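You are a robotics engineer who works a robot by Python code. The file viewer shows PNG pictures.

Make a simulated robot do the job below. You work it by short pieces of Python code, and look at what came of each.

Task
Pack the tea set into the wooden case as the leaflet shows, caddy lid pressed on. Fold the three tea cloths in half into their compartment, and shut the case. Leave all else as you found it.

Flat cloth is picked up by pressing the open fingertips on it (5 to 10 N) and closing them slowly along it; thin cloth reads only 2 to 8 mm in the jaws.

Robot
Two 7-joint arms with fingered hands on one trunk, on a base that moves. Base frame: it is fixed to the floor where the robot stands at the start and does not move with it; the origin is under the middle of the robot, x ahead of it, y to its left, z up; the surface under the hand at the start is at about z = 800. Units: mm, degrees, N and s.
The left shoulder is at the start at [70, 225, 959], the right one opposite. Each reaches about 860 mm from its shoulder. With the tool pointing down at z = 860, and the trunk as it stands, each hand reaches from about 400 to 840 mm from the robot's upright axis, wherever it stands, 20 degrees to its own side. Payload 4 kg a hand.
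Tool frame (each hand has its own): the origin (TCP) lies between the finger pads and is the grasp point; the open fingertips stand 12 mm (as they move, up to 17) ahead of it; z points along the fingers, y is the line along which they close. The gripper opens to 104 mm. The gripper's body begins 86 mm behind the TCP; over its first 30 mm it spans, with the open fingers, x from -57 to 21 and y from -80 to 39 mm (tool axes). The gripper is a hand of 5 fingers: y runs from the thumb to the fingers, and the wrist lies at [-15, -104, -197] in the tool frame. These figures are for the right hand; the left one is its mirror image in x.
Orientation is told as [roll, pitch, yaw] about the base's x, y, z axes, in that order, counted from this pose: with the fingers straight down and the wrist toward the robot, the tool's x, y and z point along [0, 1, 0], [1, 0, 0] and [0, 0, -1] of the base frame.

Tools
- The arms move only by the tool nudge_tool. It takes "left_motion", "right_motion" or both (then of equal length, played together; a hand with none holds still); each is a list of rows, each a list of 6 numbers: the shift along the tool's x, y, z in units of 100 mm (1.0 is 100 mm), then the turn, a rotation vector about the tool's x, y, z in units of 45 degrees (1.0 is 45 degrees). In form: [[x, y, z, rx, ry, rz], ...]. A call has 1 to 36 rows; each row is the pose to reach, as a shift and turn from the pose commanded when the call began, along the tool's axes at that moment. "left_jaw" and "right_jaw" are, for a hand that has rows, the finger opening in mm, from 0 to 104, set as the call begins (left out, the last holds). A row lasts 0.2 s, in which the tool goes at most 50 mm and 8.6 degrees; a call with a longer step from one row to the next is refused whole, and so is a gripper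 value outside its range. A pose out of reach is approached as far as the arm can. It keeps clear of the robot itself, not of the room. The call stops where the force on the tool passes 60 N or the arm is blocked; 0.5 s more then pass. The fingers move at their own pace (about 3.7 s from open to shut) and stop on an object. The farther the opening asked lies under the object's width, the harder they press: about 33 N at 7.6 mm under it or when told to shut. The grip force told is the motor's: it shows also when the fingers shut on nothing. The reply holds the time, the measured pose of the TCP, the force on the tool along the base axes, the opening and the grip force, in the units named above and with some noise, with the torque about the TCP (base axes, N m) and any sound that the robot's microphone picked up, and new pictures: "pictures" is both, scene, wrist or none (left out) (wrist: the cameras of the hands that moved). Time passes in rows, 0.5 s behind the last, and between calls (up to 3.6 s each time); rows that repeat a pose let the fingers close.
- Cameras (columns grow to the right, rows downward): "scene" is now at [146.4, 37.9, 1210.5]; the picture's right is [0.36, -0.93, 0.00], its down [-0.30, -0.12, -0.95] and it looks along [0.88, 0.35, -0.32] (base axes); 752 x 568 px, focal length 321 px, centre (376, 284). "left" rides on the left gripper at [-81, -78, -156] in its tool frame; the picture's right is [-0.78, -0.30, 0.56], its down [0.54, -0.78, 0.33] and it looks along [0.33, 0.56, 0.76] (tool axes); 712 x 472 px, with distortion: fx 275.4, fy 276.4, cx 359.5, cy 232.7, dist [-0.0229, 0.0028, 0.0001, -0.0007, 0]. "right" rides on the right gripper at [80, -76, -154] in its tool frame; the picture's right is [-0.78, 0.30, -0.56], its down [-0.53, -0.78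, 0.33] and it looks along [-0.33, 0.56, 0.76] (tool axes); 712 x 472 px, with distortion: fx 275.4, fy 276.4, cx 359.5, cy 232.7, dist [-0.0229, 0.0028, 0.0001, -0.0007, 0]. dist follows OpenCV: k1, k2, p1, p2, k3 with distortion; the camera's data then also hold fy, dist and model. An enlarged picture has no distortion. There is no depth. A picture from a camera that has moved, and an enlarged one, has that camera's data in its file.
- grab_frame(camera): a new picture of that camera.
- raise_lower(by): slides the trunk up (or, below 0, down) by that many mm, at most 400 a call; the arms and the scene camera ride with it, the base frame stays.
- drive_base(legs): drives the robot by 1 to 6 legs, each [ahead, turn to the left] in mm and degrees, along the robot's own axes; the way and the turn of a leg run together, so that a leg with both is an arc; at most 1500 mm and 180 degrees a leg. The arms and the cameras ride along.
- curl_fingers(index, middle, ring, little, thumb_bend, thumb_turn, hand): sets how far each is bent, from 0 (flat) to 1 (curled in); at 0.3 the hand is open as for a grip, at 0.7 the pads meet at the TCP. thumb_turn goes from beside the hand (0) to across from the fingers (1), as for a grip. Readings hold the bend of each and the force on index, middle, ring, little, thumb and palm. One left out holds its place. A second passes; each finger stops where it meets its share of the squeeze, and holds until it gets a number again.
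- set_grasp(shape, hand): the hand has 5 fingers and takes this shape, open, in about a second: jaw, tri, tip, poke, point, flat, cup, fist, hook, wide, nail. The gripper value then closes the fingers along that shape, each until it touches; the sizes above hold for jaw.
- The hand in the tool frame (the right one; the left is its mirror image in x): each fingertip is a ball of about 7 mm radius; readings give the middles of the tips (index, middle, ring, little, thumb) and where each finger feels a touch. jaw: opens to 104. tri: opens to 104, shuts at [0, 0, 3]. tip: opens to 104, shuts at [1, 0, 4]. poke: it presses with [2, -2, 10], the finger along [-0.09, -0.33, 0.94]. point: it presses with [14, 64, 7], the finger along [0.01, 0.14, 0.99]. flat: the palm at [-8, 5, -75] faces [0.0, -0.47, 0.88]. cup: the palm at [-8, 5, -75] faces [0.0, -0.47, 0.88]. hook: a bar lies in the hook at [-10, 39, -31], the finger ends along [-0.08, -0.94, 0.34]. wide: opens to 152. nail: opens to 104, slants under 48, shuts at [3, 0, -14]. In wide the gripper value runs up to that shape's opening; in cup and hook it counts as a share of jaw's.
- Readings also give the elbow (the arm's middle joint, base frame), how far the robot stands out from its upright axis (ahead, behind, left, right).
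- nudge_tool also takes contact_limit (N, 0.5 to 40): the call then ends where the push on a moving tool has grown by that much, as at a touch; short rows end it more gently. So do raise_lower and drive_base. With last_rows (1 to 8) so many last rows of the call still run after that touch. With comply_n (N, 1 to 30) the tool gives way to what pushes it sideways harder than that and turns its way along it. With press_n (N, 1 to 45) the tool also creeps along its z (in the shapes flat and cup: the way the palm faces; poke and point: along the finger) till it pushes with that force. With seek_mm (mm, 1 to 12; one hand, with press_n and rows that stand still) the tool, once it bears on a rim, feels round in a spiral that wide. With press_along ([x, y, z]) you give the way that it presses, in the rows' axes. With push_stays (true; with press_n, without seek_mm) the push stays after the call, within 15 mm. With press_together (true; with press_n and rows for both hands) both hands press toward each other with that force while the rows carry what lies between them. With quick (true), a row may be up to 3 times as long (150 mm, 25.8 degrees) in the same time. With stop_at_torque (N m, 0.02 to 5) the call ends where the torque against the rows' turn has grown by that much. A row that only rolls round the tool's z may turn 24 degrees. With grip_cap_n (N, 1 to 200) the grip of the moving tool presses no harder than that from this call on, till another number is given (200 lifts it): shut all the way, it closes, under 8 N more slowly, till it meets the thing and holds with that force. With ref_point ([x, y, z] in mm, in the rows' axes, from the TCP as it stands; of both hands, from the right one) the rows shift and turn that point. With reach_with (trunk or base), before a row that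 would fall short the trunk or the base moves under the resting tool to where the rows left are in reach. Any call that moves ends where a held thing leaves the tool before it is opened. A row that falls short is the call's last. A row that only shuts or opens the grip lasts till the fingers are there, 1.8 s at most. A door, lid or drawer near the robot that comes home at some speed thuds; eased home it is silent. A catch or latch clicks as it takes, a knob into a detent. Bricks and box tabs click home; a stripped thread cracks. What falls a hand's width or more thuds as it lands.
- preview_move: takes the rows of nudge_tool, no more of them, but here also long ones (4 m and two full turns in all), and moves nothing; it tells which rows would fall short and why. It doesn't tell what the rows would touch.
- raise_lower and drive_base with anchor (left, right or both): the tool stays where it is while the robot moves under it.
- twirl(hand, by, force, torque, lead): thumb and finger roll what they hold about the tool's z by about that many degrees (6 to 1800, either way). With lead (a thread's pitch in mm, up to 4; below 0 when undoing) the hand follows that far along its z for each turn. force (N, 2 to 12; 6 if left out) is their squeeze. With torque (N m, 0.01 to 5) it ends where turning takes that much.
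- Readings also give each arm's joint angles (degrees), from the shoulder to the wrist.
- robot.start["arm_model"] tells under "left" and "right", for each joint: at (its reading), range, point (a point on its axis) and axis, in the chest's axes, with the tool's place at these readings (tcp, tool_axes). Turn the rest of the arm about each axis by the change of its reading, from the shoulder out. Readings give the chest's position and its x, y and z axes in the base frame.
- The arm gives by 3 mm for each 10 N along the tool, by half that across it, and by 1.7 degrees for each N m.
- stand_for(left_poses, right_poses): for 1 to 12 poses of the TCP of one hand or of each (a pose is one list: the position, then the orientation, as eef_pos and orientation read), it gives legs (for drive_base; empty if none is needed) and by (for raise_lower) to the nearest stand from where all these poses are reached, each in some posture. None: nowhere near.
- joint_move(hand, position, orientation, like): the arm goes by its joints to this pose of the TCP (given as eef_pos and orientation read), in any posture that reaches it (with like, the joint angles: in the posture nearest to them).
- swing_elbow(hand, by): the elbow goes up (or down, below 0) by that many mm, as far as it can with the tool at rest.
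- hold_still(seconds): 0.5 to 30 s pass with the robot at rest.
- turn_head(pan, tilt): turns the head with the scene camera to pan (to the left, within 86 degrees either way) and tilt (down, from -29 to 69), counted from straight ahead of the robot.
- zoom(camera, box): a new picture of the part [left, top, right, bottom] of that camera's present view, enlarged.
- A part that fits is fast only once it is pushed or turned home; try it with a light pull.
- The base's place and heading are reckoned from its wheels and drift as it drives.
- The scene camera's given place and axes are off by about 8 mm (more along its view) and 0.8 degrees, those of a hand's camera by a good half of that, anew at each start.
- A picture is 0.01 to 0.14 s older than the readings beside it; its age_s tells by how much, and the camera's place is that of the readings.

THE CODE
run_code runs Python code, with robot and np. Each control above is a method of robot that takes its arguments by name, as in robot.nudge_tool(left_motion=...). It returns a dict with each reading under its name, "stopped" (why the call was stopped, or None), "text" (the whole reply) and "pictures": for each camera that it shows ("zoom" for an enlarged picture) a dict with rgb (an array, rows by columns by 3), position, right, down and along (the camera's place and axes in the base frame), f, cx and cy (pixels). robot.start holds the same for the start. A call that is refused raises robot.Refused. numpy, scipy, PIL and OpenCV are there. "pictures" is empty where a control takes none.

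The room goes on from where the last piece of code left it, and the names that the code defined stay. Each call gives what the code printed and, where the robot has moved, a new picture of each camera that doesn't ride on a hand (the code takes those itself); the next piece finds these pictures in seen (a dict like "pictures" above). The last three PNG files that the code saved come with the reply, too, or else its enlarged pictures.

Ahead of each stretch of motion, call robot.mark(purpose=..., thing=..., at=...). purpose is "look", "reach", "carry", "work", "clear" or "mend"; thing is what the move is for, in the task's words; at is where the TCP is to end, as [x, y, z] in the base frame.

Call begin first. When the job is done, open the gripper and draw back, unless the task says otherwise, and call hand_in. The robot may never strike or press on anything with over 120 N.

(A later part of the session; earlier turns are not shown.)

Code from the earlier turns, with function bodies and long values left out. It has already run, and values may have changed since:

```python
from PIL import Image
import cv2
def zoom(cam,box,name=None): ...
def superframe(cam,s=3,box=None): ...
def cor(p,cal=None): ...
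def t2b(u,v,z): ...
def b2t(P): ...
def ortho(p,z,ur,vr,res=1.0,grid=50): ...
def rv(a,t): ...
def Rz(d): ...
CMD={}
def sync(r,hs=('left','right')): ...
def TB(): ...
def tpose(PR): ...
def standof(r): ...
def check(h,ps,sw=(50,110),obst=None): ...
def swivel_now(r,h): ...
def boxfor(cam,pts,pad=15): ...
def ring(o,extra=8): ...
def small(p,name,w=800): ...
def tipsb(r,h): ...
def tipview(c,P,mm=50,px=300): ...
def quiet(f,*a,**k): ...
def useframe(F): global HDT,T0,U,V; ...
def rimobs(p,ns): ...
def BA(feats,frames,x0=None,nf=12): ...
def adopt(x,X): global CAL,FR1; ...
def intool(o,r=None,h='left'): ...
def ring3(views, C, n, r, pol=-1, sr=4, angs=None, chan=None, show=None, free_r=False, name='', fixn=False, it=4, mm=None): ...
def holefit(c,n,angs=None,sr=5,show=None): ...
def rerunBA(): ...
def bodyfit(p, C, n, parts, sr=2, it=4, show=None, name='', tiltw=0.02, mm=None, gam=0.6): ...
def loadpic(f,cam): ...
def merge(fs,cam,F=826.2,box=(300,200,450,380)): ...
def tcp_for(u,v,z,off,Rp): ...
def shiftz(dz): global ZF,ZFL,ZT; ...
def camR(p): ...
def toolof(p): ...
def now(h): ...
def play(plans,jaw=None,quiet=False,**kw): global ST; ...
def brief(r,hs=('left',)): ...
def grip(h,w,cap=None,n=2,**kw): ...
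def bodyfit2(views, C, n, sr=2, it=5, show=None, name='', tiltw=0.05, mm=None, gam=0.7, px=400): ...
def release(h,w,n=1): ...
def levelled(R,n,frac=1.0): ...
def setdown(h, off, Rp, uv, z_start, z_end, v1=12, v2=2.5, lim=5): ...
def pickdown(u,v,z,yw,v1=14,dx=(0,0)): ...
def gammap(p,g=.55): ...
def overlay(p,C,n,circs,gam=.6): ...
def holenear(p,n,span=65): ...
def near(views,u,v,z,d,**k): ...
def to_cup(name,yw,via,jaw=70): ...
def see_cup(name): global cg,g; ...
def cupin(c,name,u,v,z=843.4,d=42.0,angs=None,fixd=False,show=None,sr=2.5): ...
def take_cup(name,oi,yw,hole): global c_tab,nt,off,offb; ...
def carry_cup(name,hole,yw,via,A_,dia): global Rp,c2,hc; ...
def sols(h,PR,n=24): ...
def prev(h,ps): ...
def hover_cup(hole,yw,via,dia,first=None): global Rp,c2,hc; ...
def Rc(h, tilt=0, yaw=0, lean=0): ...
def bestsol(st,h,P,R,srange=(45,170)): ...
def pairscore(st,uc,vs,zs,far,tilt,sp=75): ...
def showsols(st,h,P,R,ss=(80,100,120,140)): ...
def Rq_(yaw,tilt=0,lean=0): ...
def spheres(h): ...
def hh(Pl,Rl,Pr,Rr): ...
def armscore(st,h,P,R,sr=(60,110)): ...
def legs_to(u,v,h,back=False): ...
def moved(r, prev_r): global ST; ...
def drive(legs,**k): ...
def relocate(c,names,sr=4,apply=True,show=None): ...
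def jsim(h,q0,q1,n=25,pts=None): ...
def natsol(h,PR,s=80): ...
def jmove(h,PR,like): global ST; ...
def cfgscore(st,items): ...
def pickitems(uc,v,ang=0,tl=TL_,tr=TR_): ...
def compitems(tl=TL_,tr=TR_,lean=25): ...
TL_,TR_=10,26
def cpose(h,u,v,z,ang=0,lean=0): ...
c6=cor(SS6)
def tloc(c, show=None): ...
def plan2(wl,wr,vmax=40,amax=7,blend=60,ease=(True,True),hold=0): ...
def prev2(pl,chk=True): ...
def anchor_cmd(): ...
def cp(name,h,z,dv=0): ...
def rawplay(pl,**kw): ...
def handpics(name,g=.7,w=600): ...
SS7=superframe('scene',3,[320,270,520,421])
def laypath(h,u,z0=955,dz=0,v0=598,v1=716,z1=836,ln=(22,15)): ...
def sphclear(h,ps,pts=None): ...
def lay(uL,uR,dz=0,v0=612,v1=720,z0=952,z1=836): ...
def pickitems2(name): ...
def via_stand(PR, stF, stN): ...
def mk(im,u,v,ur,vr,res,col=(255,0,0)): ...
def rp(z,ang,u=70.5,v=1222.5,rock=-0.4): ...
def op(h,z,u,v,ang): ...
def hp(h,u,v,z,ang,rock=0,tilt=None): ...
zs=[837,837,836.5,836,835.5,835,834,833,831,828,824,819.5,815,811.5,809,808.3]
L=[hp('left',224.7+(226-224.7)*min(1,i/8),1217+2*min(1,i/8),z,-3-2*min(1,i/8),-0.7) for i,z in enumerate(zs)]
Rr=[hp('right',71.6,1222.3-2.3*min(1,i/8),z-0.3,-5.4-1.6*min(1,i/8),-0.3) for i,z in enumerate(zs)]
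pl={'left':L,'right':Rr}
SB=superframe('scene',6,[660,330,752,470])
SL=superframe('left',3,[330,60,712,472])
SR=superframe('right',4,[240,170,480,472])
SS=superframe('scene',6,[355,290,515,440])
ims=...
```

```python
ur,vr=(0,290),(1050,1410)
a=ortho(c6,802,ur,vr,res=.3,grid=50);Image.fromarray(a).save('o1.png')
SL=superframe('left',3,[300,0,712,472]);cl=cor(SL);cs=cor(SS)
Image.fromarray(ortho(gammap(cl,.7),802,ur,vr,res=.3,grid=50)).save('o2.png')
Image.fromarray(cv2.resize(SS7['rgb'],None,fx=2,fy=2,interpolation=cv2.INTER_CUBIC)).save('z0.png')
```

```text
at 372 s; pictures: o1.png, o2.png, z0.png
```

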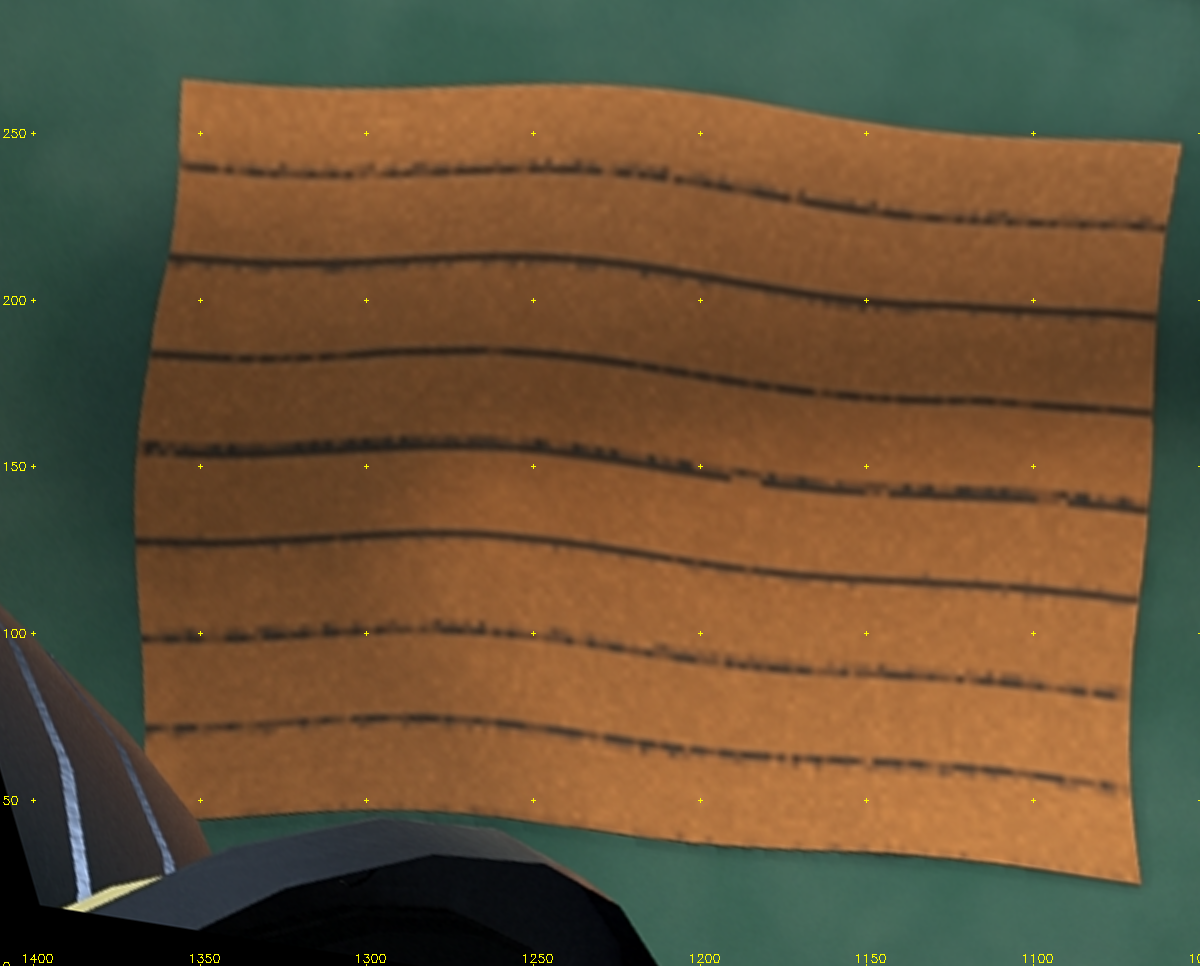

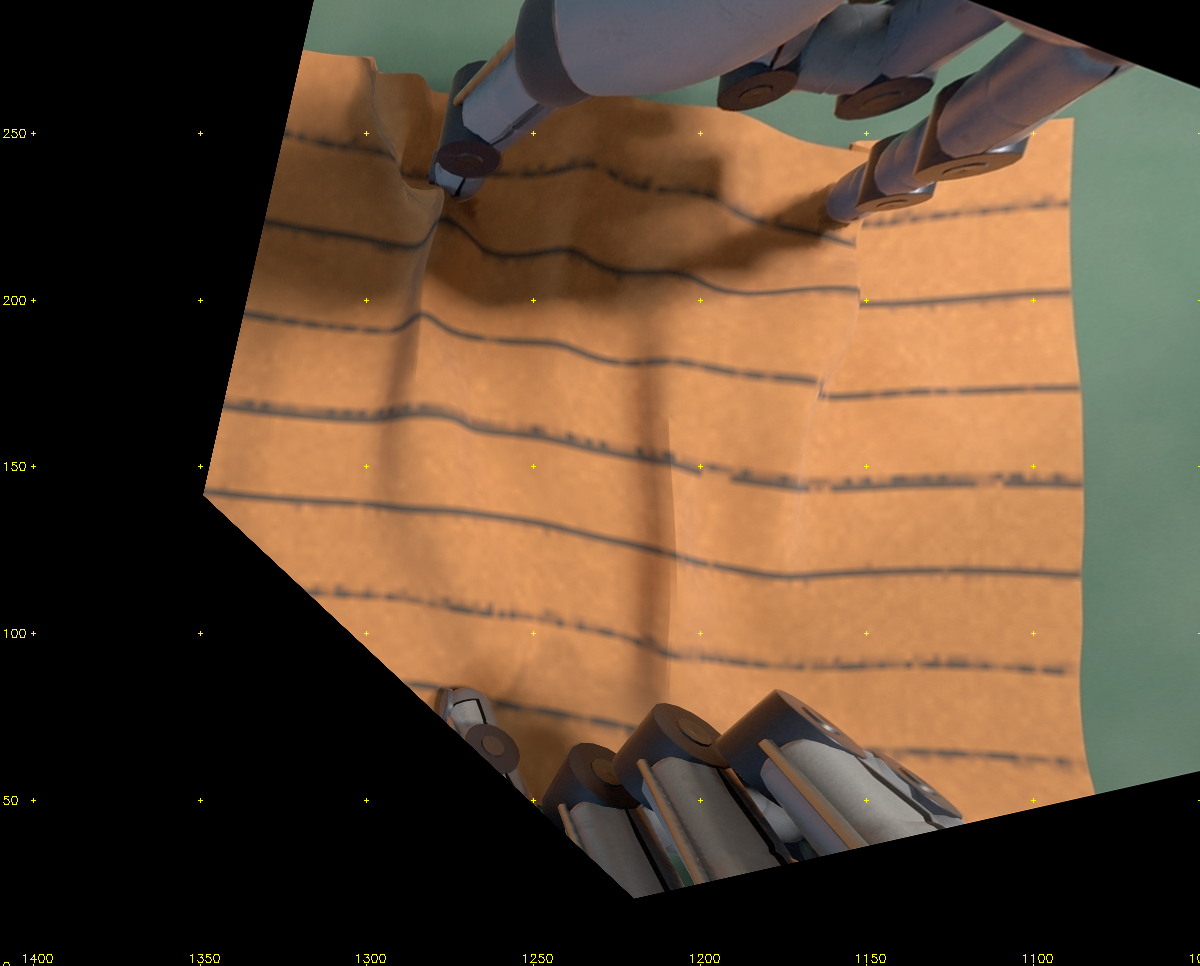

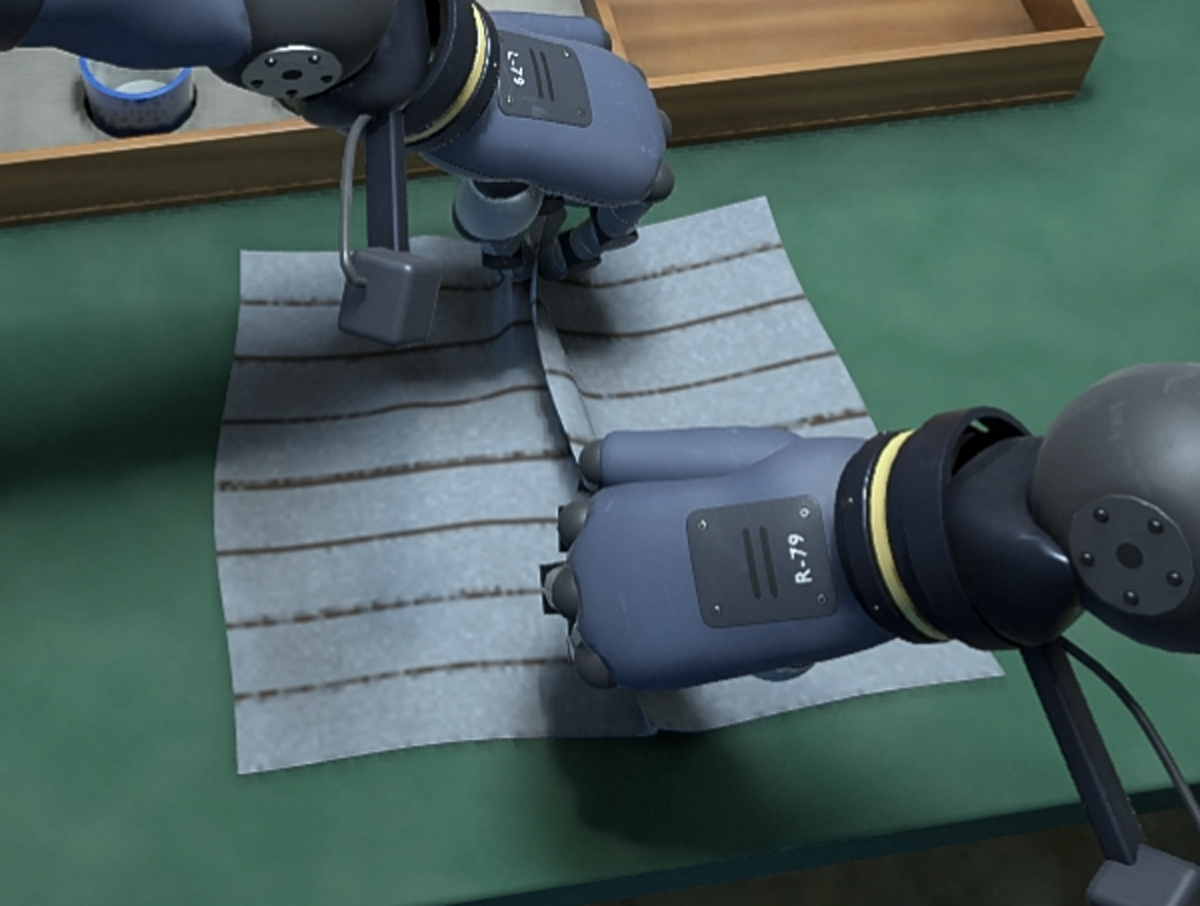

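```python
cb_=cor(SB)
a=ortho(cb_,816,(310,560),(660,790),res=.25,grid=20)
b=ortho(c6,802,(20,270),(770,900),res=.25,grid=20)
Image.fromarray(np.hstack([a,b])).save('o1.png')
SL=superframe('left',5,[340,170,470,400]);cl=cor(SL)
SS=superframe('scene',6,[355,290,515,440]);cs=cor(SS)
ur,vr=(170,280),(1140,1300)
Image.fromarray(np.vstack([ortho(gammap(cl,.55),808,ur,vr,res=.15,grid=20),ortho(gammap(cs,.7),808,ur,vr,res=.15,grid=20)])).save('o2.png')
SR=superframe('right',5,[260,180,420,420]);cr=cor(SR)
Image.fromarray(np.vstack([ortho(gammap(cr,.6),808,(20,110),(1140,1300),res=.15,grid=20),ortho(gammap(c6,.7),802,(40,90),(1140,1300),res=.15,grid=20),ortho(gammap(c6,.7),802,(210,260),(1140,1300),res=.15,grid=20)])).save('o3.png')
print(b2t(cl['position']),b2t(cs['position']),b2t(cr['position']))
```

```text
[ 127.7 1308.9  956.4] [-218.7 1097.3 1462. ] [ -88.9 1154.5  916.6]
at 380 s; pictures: o1.png, o2.png, o3.png
```

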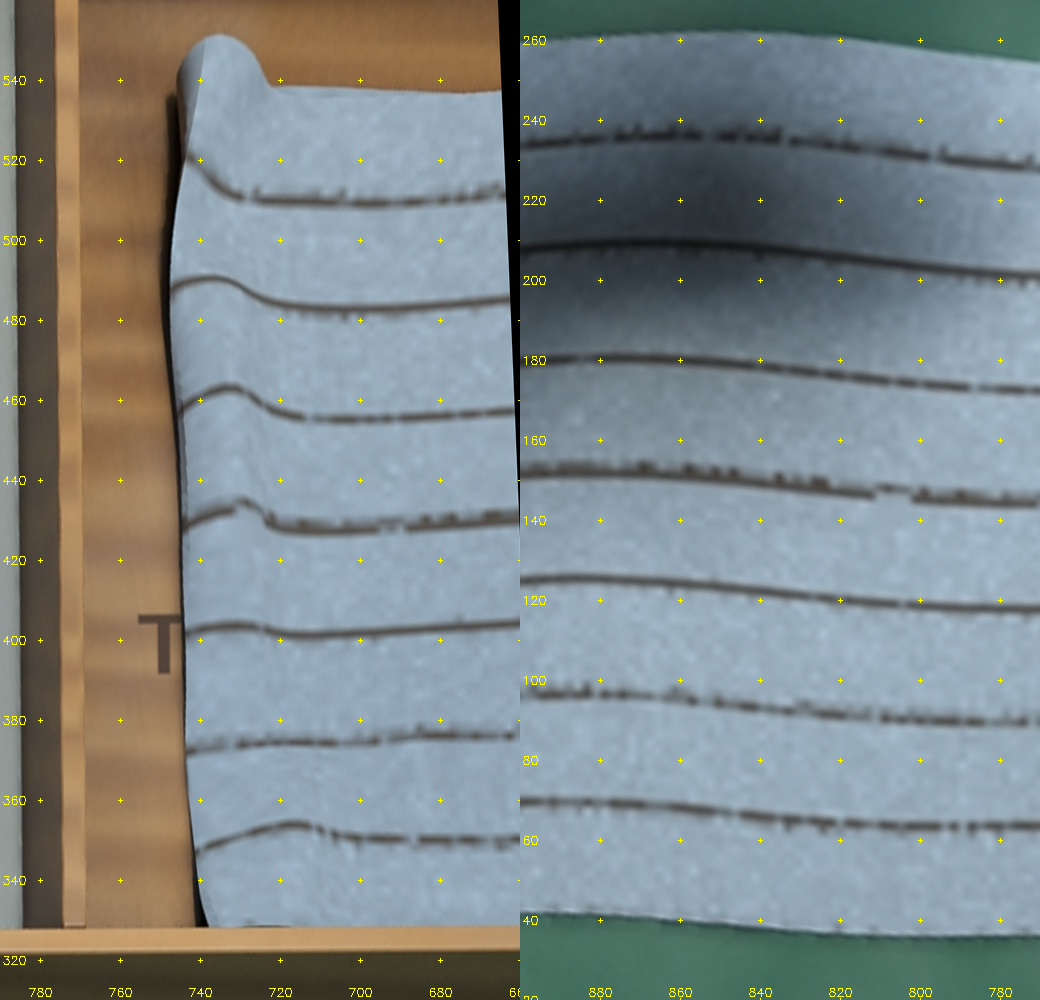

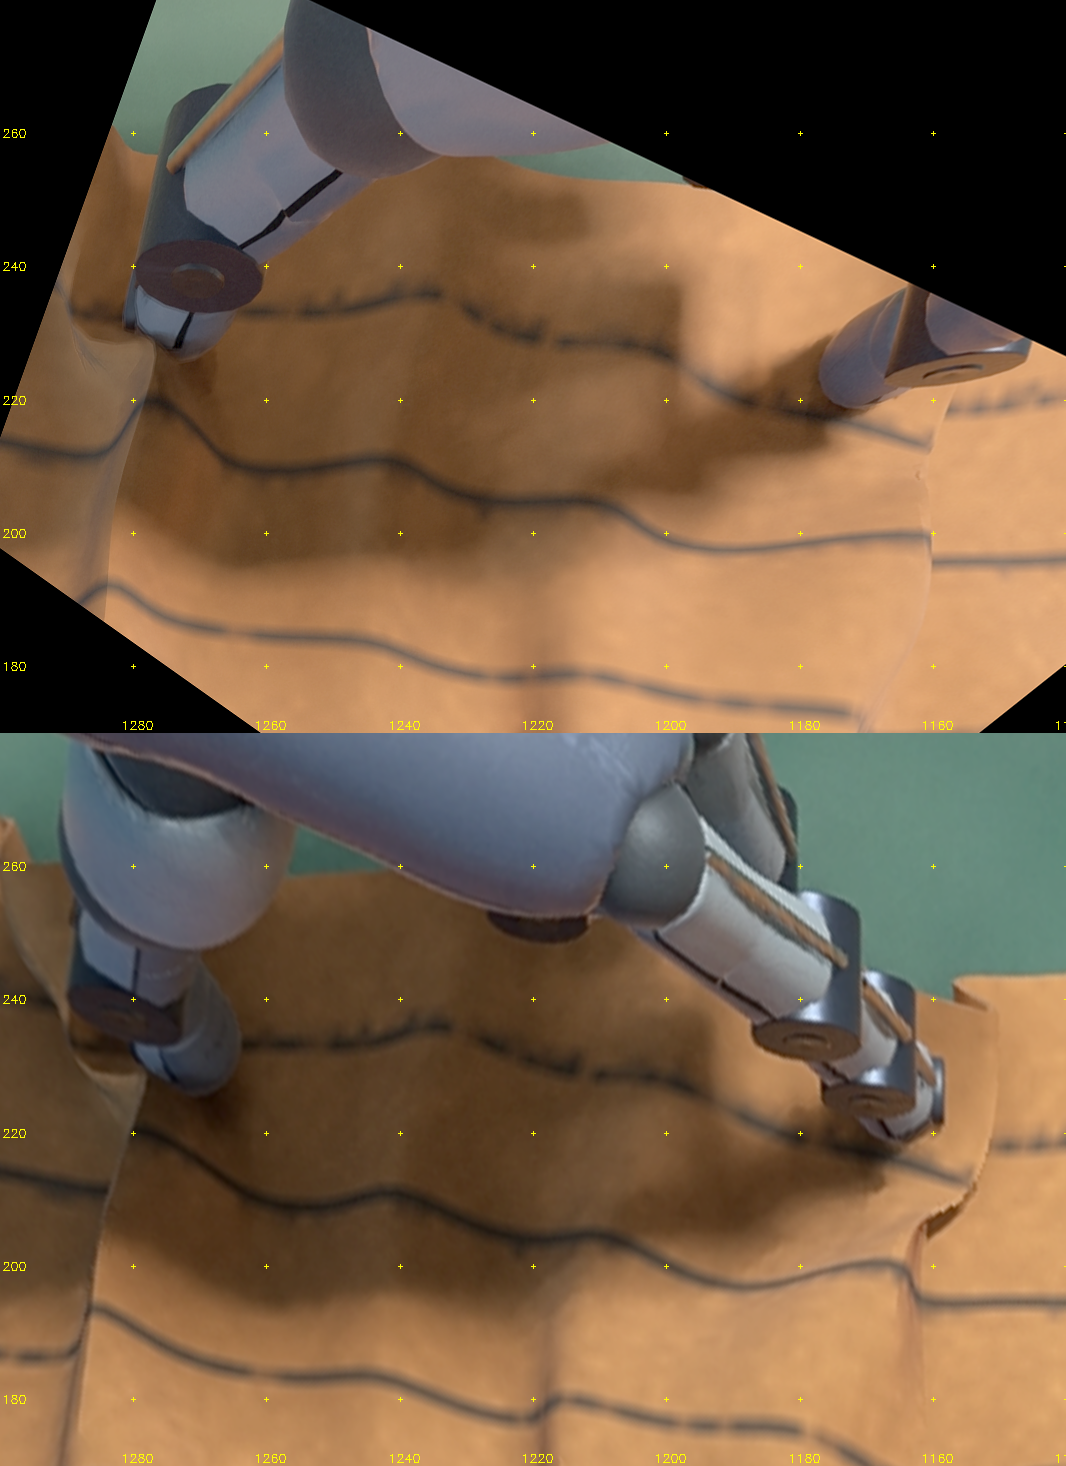

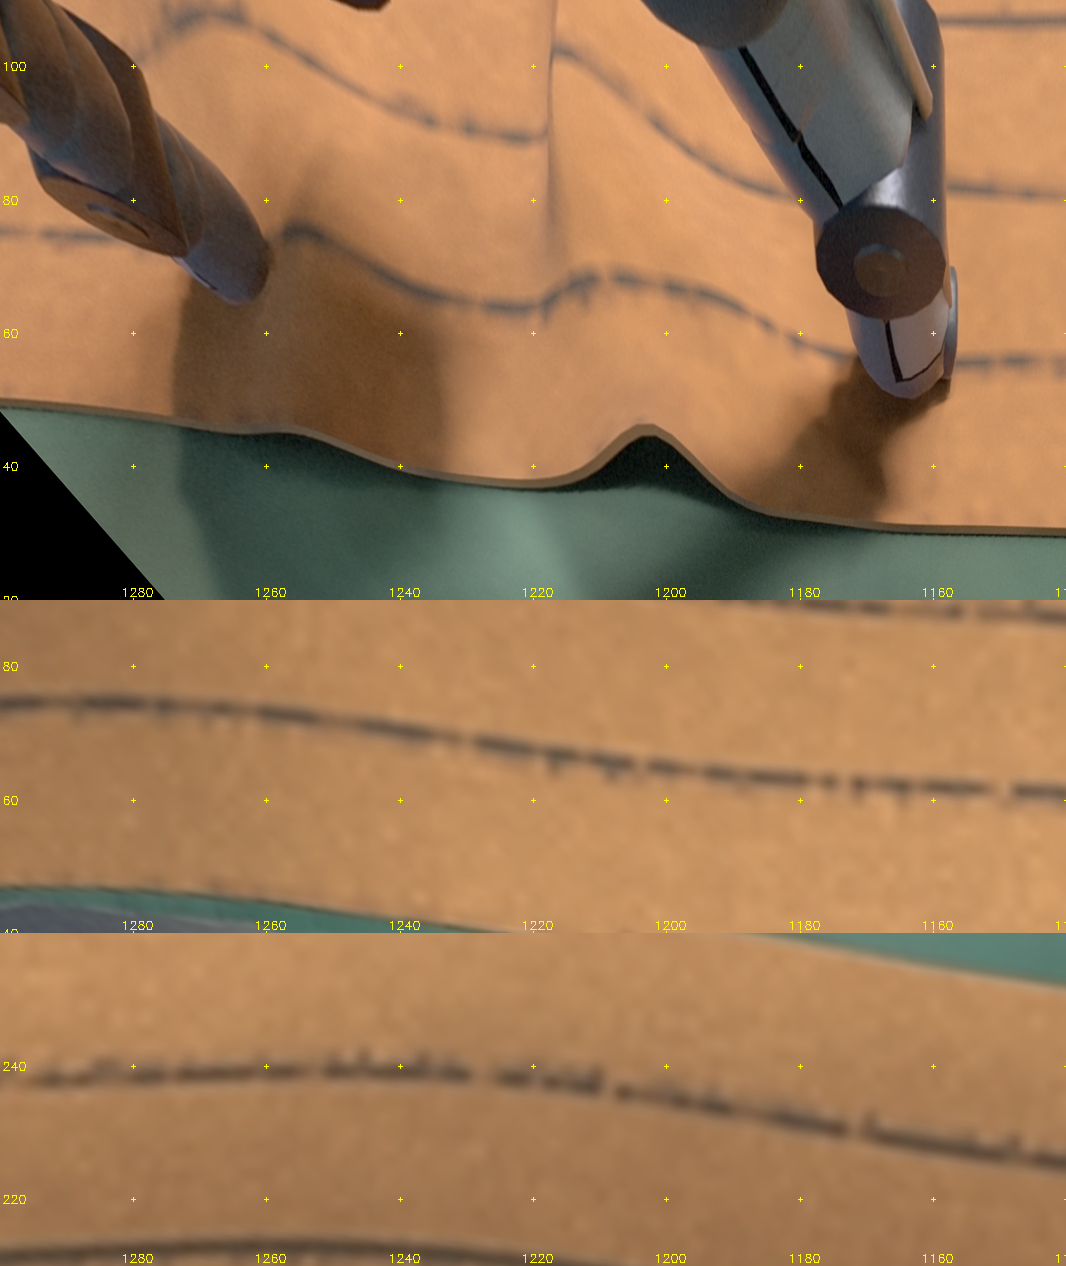

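```python
print(tpose(CMD['left']),tpose(CMD['right']))
zs=[812,819,823,824,824,824,823,821,818,814.5,811.5,809.3,809.3]
f=lambda i:min(1,max(0,(i-1)/6))
L=[hp('left',233+(230-233)*f(i),1219-5*f(i),z,-5-3*f(i),-0.3) for i,z in enumerate(zs)]
Rr=[hp('right',71.6-1.6*f(i),1220+0.5*f(i),z-0.3,-7-1*f(i),-0.1) for i,z in enumerate(zs)]
pl={'left':L,'right':Rr}
if prev2(pl):
    robot.mark(purpose='mend',thing='orange tea cloth',at=[float(x) for x in L[-1][0]])
    r=rawplay(pl,jaw=58,grip_cap_n=7.5)
    print(r.get('left_touch'),r.get('right_touch'))
    a=handpics('z0.png',w=750)
    if not r['stopped']:
        robot.mark(purpose='work',thing='orange tea cloth',at=[float(x) for x in L[-1][0]])
        r=rawplay({'left':[L[-1]]*2,'right':[Rr[-1]]*2},jaw=26,grip_cap_n=7.5)
        print(r.get('left_touch'),r.get('right_touch'),r['left_fingertips'],r['right_fingertips'])
        a=handpics('z1.png',w=750)
```

```text
[ 233.  1219.   806.    10.    -0.5  -95.1] [  71.6 1220.   806.   -26.    -0.3   83.1]
['every row is in reach']
rows 13 hand gap 62
L tcp [ 232.5 1217.9  823.9   10.1   -0.5  -95.7] F(uvz) [ 0.2 -6.3 -2.7] w 63.0 g 0.0 ff [0.1, 0.0, 0.1, 0.2, 0.0, 0.0] elb [ -57. 1425. 1113.] q [ 62.  22. -81.  56. 108. -59. -92.]
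R tcp [  70.7 1220.2  823.8  -26.1    0.    83. ] F(uvz) [ 2.5 -0.4 -1.3] w 59.1 g 0.1 ff [0.1, 0.0, 0.0, 0.0, 0.0, 0.1] elb [  38.  822. 1040.] q [ 48.  14. -93. 101.  10. -61.  22.]
t 383.2 stopped: stopped in row 4 (left hand): the held thing left the tool; the commanded pose is now the   chest z 1258.0
None None
at 383 s; pictures: scene, z0.png
```

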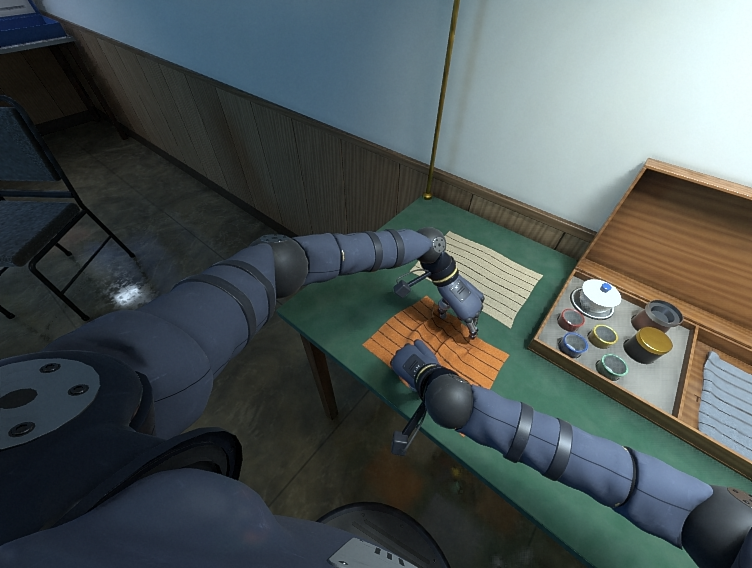

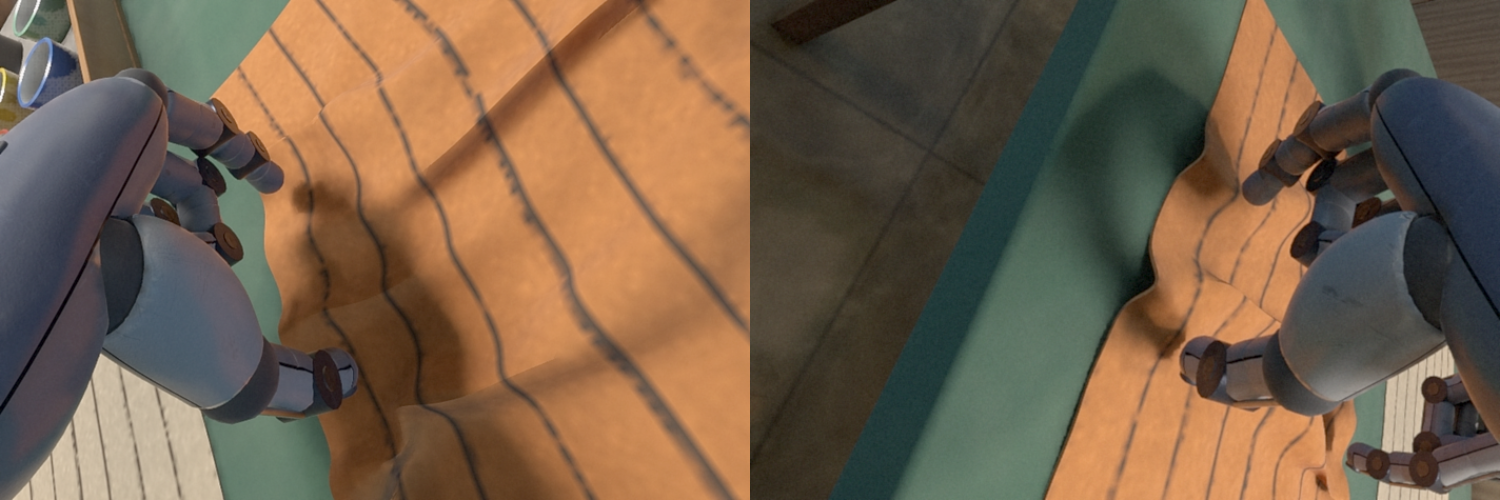

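```python
sync(r)
SL=superframe('left',4,[340,150,490,420]);cl=cor(SL)
SS=superframe('scene',6,[355,290,515,440]);cs=cor(SS)
SR=superframe('right',4,[260,180,420,420]);cr=cor(SR)
ur,vr=(190,270),(1140,1300)
Image.fromarray(np.vstack([ortho(gammap(cl,.55),803,ur,vr,res=.15,grid=20),ortho(gammap(cs,.7),803,ur,vr,res=.15,grid=20),ortho(gammap(cr,.6),803,(30,110),vr,res=.15,grid=20)])).save('o2.png')
print(b2t(cl['position']),b2t(cs['position']),b2t(cr['position']))
```

```text
[ 129.7 1309.8  970.4] [-216.3 1098.3 1461.7] [ -88.6 1155.2  930.3]
at 383 s; pictures: o2.png
```

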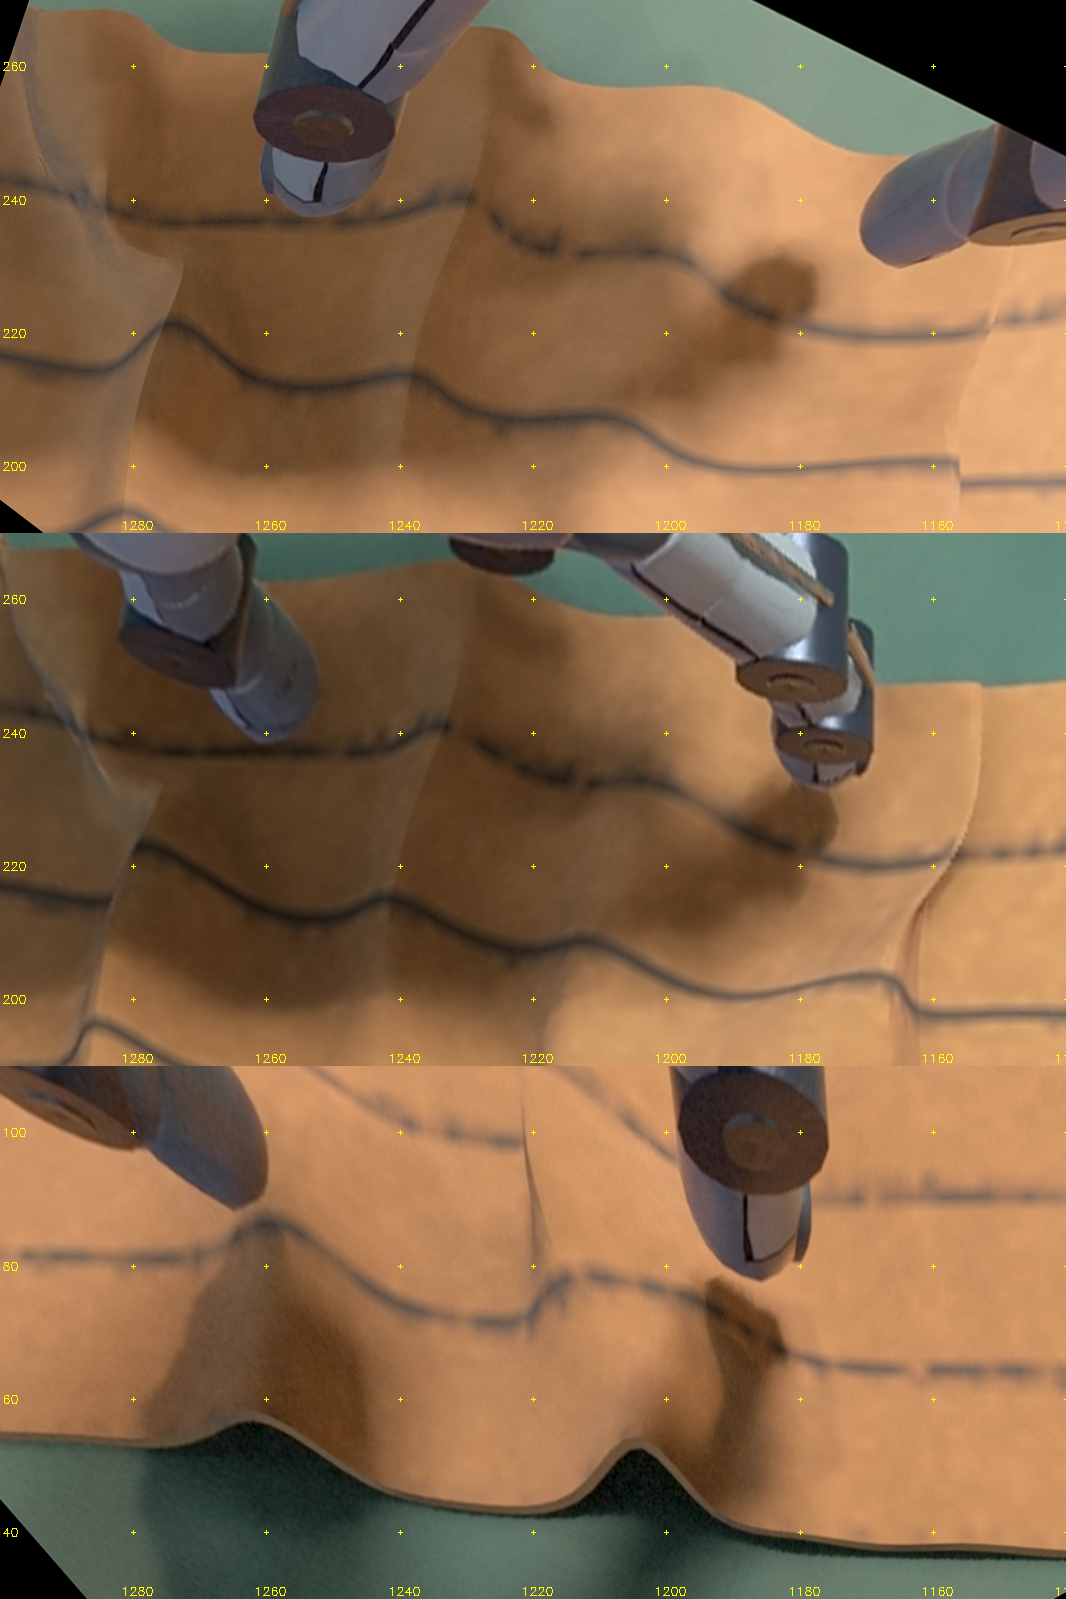

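```python
zs=[823,821,818,814.5,811.5,809.3,809.3]
f=lambda i:min(1,(i+1)/3)
L=[hp('left',232.5+(230.5-232.5)*f(i),1218-4*f(i),z,-5.7-3.3*f(i),-0.3) for i,z in enumerate(zs)]
Rr=[hp('right',70.5,1220.2,z-0.3,-7-1*f(i),-0.1) for i,z in enumerate(zs)]
pl={'left':L,'right':Rr}
if prev2(pl):
    robot.mark(purpose='mend',thing='orange tea cloth',at=[float(x) for x in L[-1][0]])
    r=rawplay(pl,jaw=58,grip_cap_n=7.5)
    print(r.get('left_touch'),r.get('right_touch'))
    a=handpics('z0.png',w=750)
    if not r['stopped']:
        robot.mark(purpose='work',thing='orange tea cloth',at=[float(x) for x in L[-1][0]])
        r=rawplay({'left':[L[-1]]*2,'right':[Rr[-1]]*2},jaw=26,grip_cap_n=7.5)
        print(r.get('left_touch'),r.get('right_touch'),r['left_fingertips'],r['right_fingertips'])
        a=handpics('z1.png',w=750)
```

```text
['every row is in reach']
rows 7 hand gap 64
L tcp [ 229.8 1213.   812.3   10.2   -0.3  -99. ] F(uvz) [-0.5 -4.9  6.2] w 58.4 g 0.1 ff [0.0, 0.0, 0.0, 0.0, 1.2, 0.0] elb [ -52. 1413. 1107.] q [ 61.  19. -81.  52. 108. -61. -97.]
R tcp [  69.6 1220.3  811.8  -26.3    0.    81.9] F(uvz) [3.2 0.9 4. ] w 58.7 g 0.1 ff [2.3, 0.0, 0.1, 0.0, 1.7, 0.1] elb [  32.  824. 1034.] q [ 47.  13. -93. 100.   8. -60.  23.]
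t 385.1 stopped:   chest z 1258.1
[None, None, None, None, [-4.4, -41.7, 11.9]] [[3.2, 38.6, 11.5], None, None, None, [2.6, -41.7, 12.5]]
L tcp [ 230.5 1214.3  811.7   10.2   -0.4  -99. ] F(uvz) [-0.9 -4.8  4.6] w 19.1 g 2.3 ff [0.0, 0.1, 0.1, 0.1, 3.7, 0.0] elb [ -52. 1413. 1106.] q [ 61.  19. -81.  52. 108. -61. -97.]
R tcp [  70.  1221.1  811.6  -26.3   -0.2   82. ] F(uvz) [2.1 1.9 4.5] w 19.1 g 1.8 ff [3.6, 0.1, 0.1, 0.1, 1.6, 0.0] elb [  32.  824. 1033.] q [ 47.  13. -93.  99.   8. -60.  23.]
t 386.8 stopped:   chest z 1258.1
[None, None, None, None, [-3.2, -19.4, 11.3]] [[4.4, 12.7, 10.5], None, None, None, [4.1, -14.8, 10.7]] [[-0.6, 8.7, 1.5], [9.1, -2.9, -55.6], [25.4, -6.1, -62.0], [35.7, -6.6, -67.7], [0.5, -17.7, 1.8]] [[0.8, 12.4, 3.4], [-8.6, -4.3, -54.1], [-25.0, -6.4, -61.1], [-35.2, -7.4, -67.1], [0.9, -12.8, 1.9]]
at 387 s; pictures: scene, z0.png, z1.png
```

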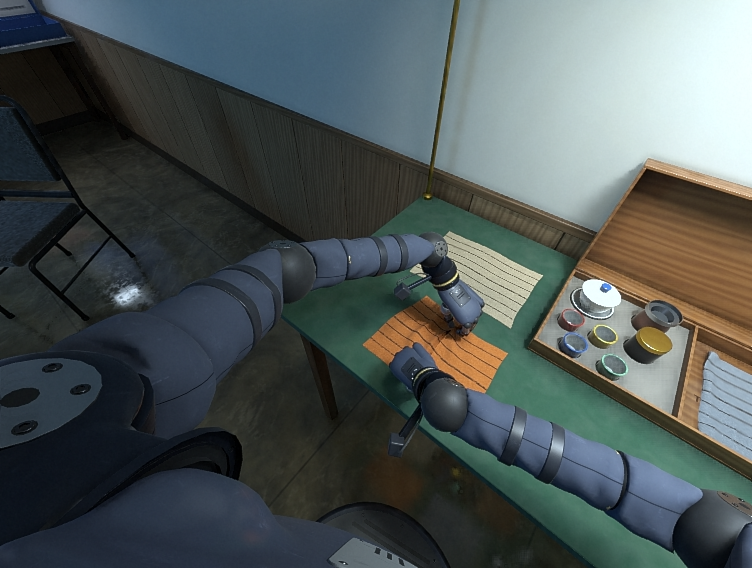

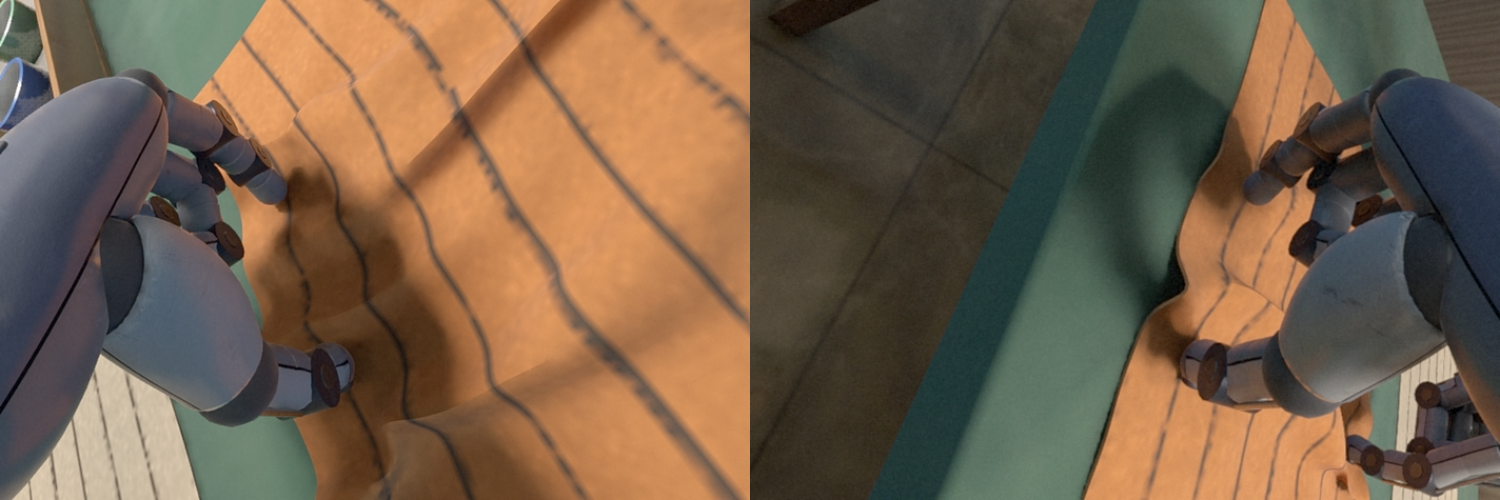

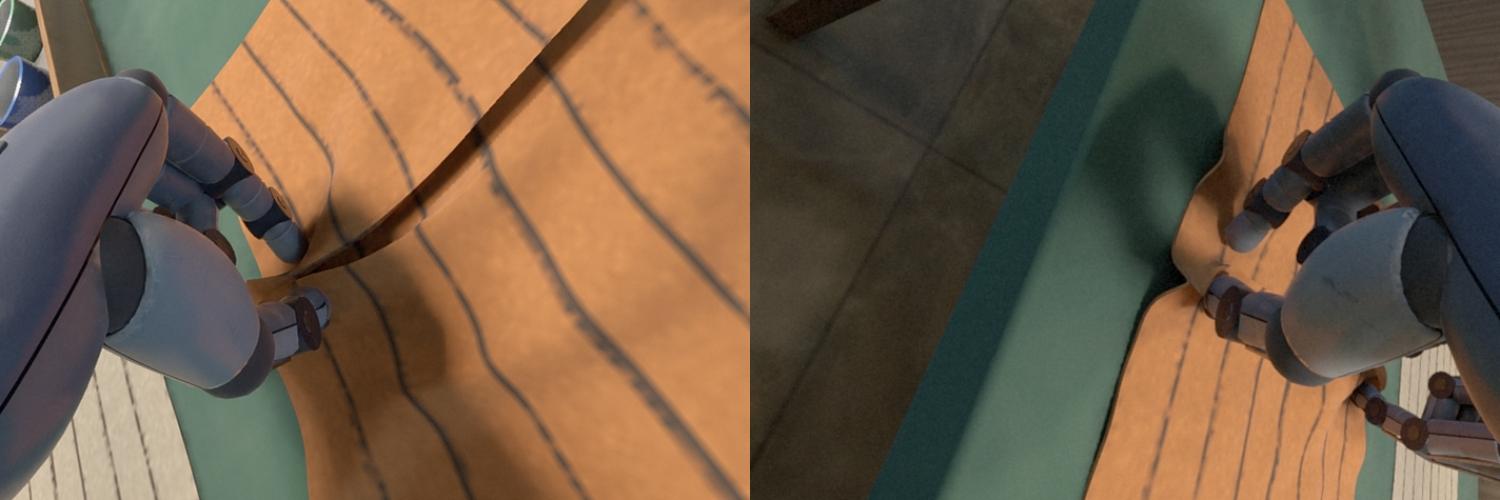

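```python
def tipzoom(name):
    p=zoom('right',[270,225,420,335]);q=zoom('left',[305,225,455,335])
    Image.fromarray(np.hstack([gammap(q,.6)['rgb'],gammap(p,.6)['rgb']])).save(name)
tipzoom('z1.png')
SS=superframe('scene',6,[385,295,495,385]);Image.fromarray(cv2.resize(gammap(SS,.7)['rgb'],None,fx=1.6,fy=1.6,interpolation=cv2.INTER_CUBIC)).save('z3.png')
S=superframe('left',2,[300,0,712,400]); Image.fromarray(gammap(S,.7)['rgb']).save('z2.png')
```

```text
at 387 s; pictures: z1.png, z3.png, z2.png
```

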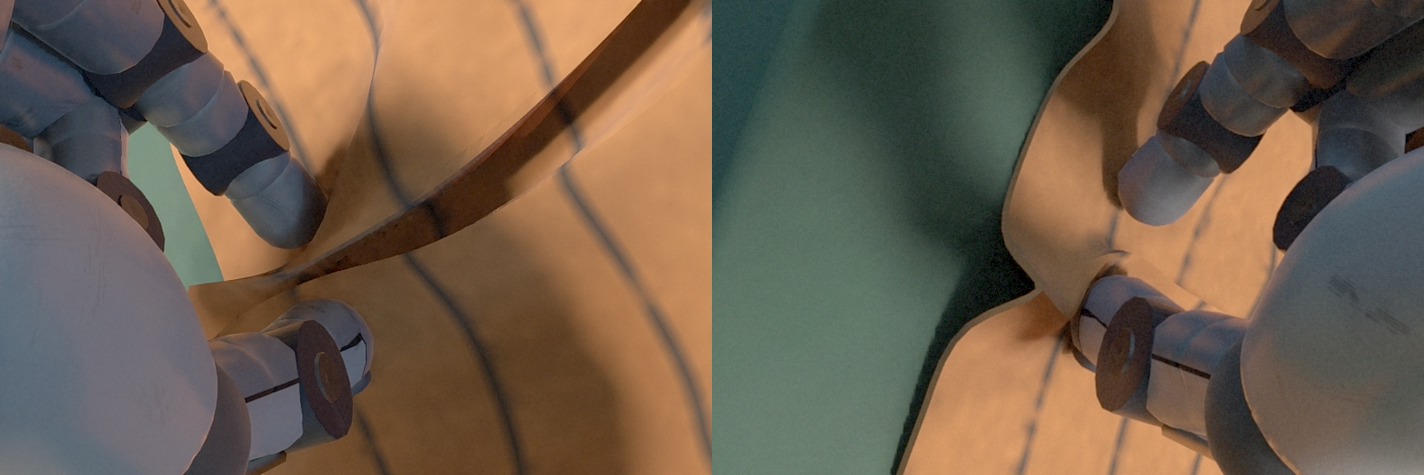

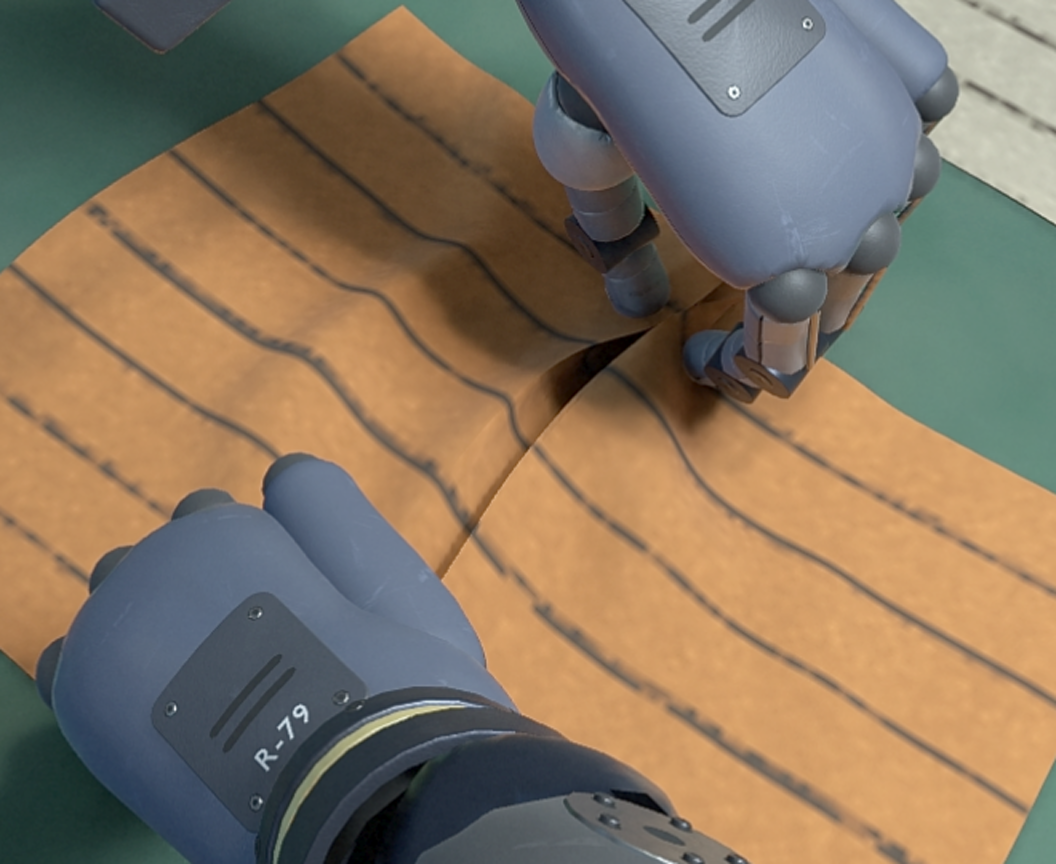

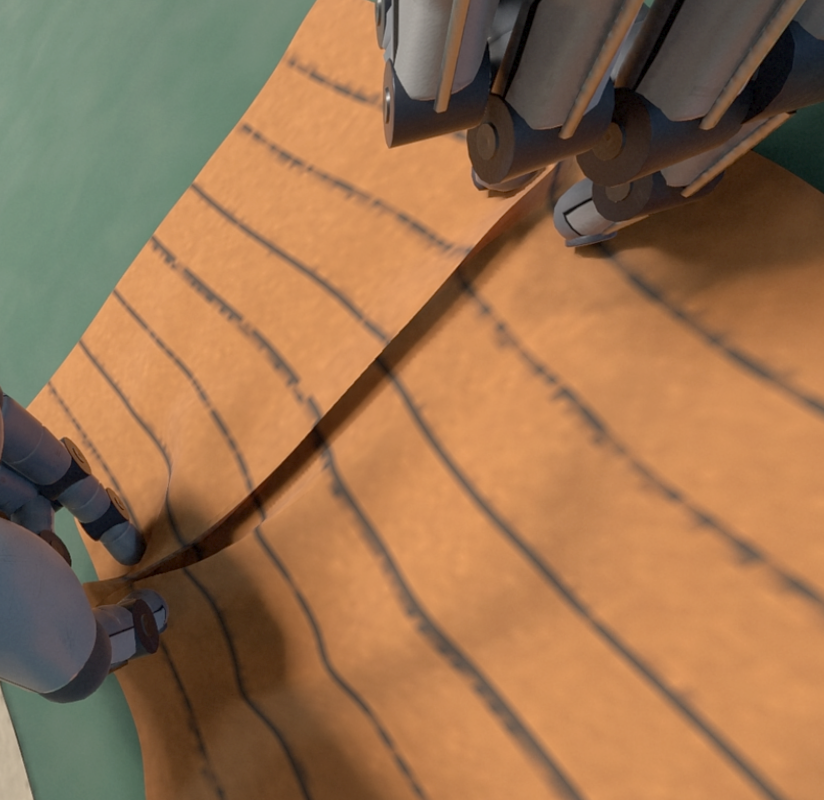

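```python
robot.mark(purpose='work',thing='orange tea cloth',at=[float(x) for x in L[-1][0]])
r=rawplay({'left':[L[-1]]*2,'right':[Rr[-1]]*2},jaw=0,grip_cap_n=7.5)
print(r.get('left_touch'),r.get('right_touch'),r['left_fingertips'],r['right_fingertips'])
tipzoom('z1.png')
S=superframe('left',2,[300,0,712,400]); Image.fromarray(gammap(S,.7)['rgb']).save('z2.png')
SS=superframe('scene',6,[385,295,495,385]);Image.fromarray(cv2.resize(gammap(SS,.7)['rgb'],None,fx=1.6,fy=1.6,interpolation=cv2.INTER_CUBIC)).save('z3.png')
```

```text
L tcp [ 230.2 1213.4  811.6   10.2   -0.5  -99. ] F(uvz) [-0.3 -5.1  4.1] w 11.6 g 6.9 ff [0.1, 0.1, 0.0, 0.0, 1.8, 0.0] elb [ -52. 1413. 1106.] q [ 61.  19. -81.  52. 109. -61. -97.]
R tcp [  70.3 1221.1  811.5  -26.3   -0.2   82. ] F(uvz) [3.1 2.8 4.9] w 13.5 g 7.3 ff [4.0, 0.1, 0.0, 0.0, 0.0, 0.1] elb [  32.  824. 1033.] q [ 47.  13. -93.  99.   8. -60.  23.]
t 388.0 stopped:   chest z 1258.1
[None, None, None, None, [-3.9, -13.7, 11.3]] [[5.2, 7.6, 11.2], None, None, None, None] [[-2.0, 5.4, 2.5], [8.6, -3.0, -56.5], [24.8, -5.0, -64.8], [36.7, -7.0, -68.6], [0.2, -11.8, 1.2]] [[2.0, 8.3, 1.8], [-8.1, -4.1, -57.0], [-25.5, -4.3, -63.8], [-35.0, -6.0, -69.1], [1.2, -7.1, -0.5]]
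at 388 s; pictures: scene, z1.png, z2.png, z3.png
```

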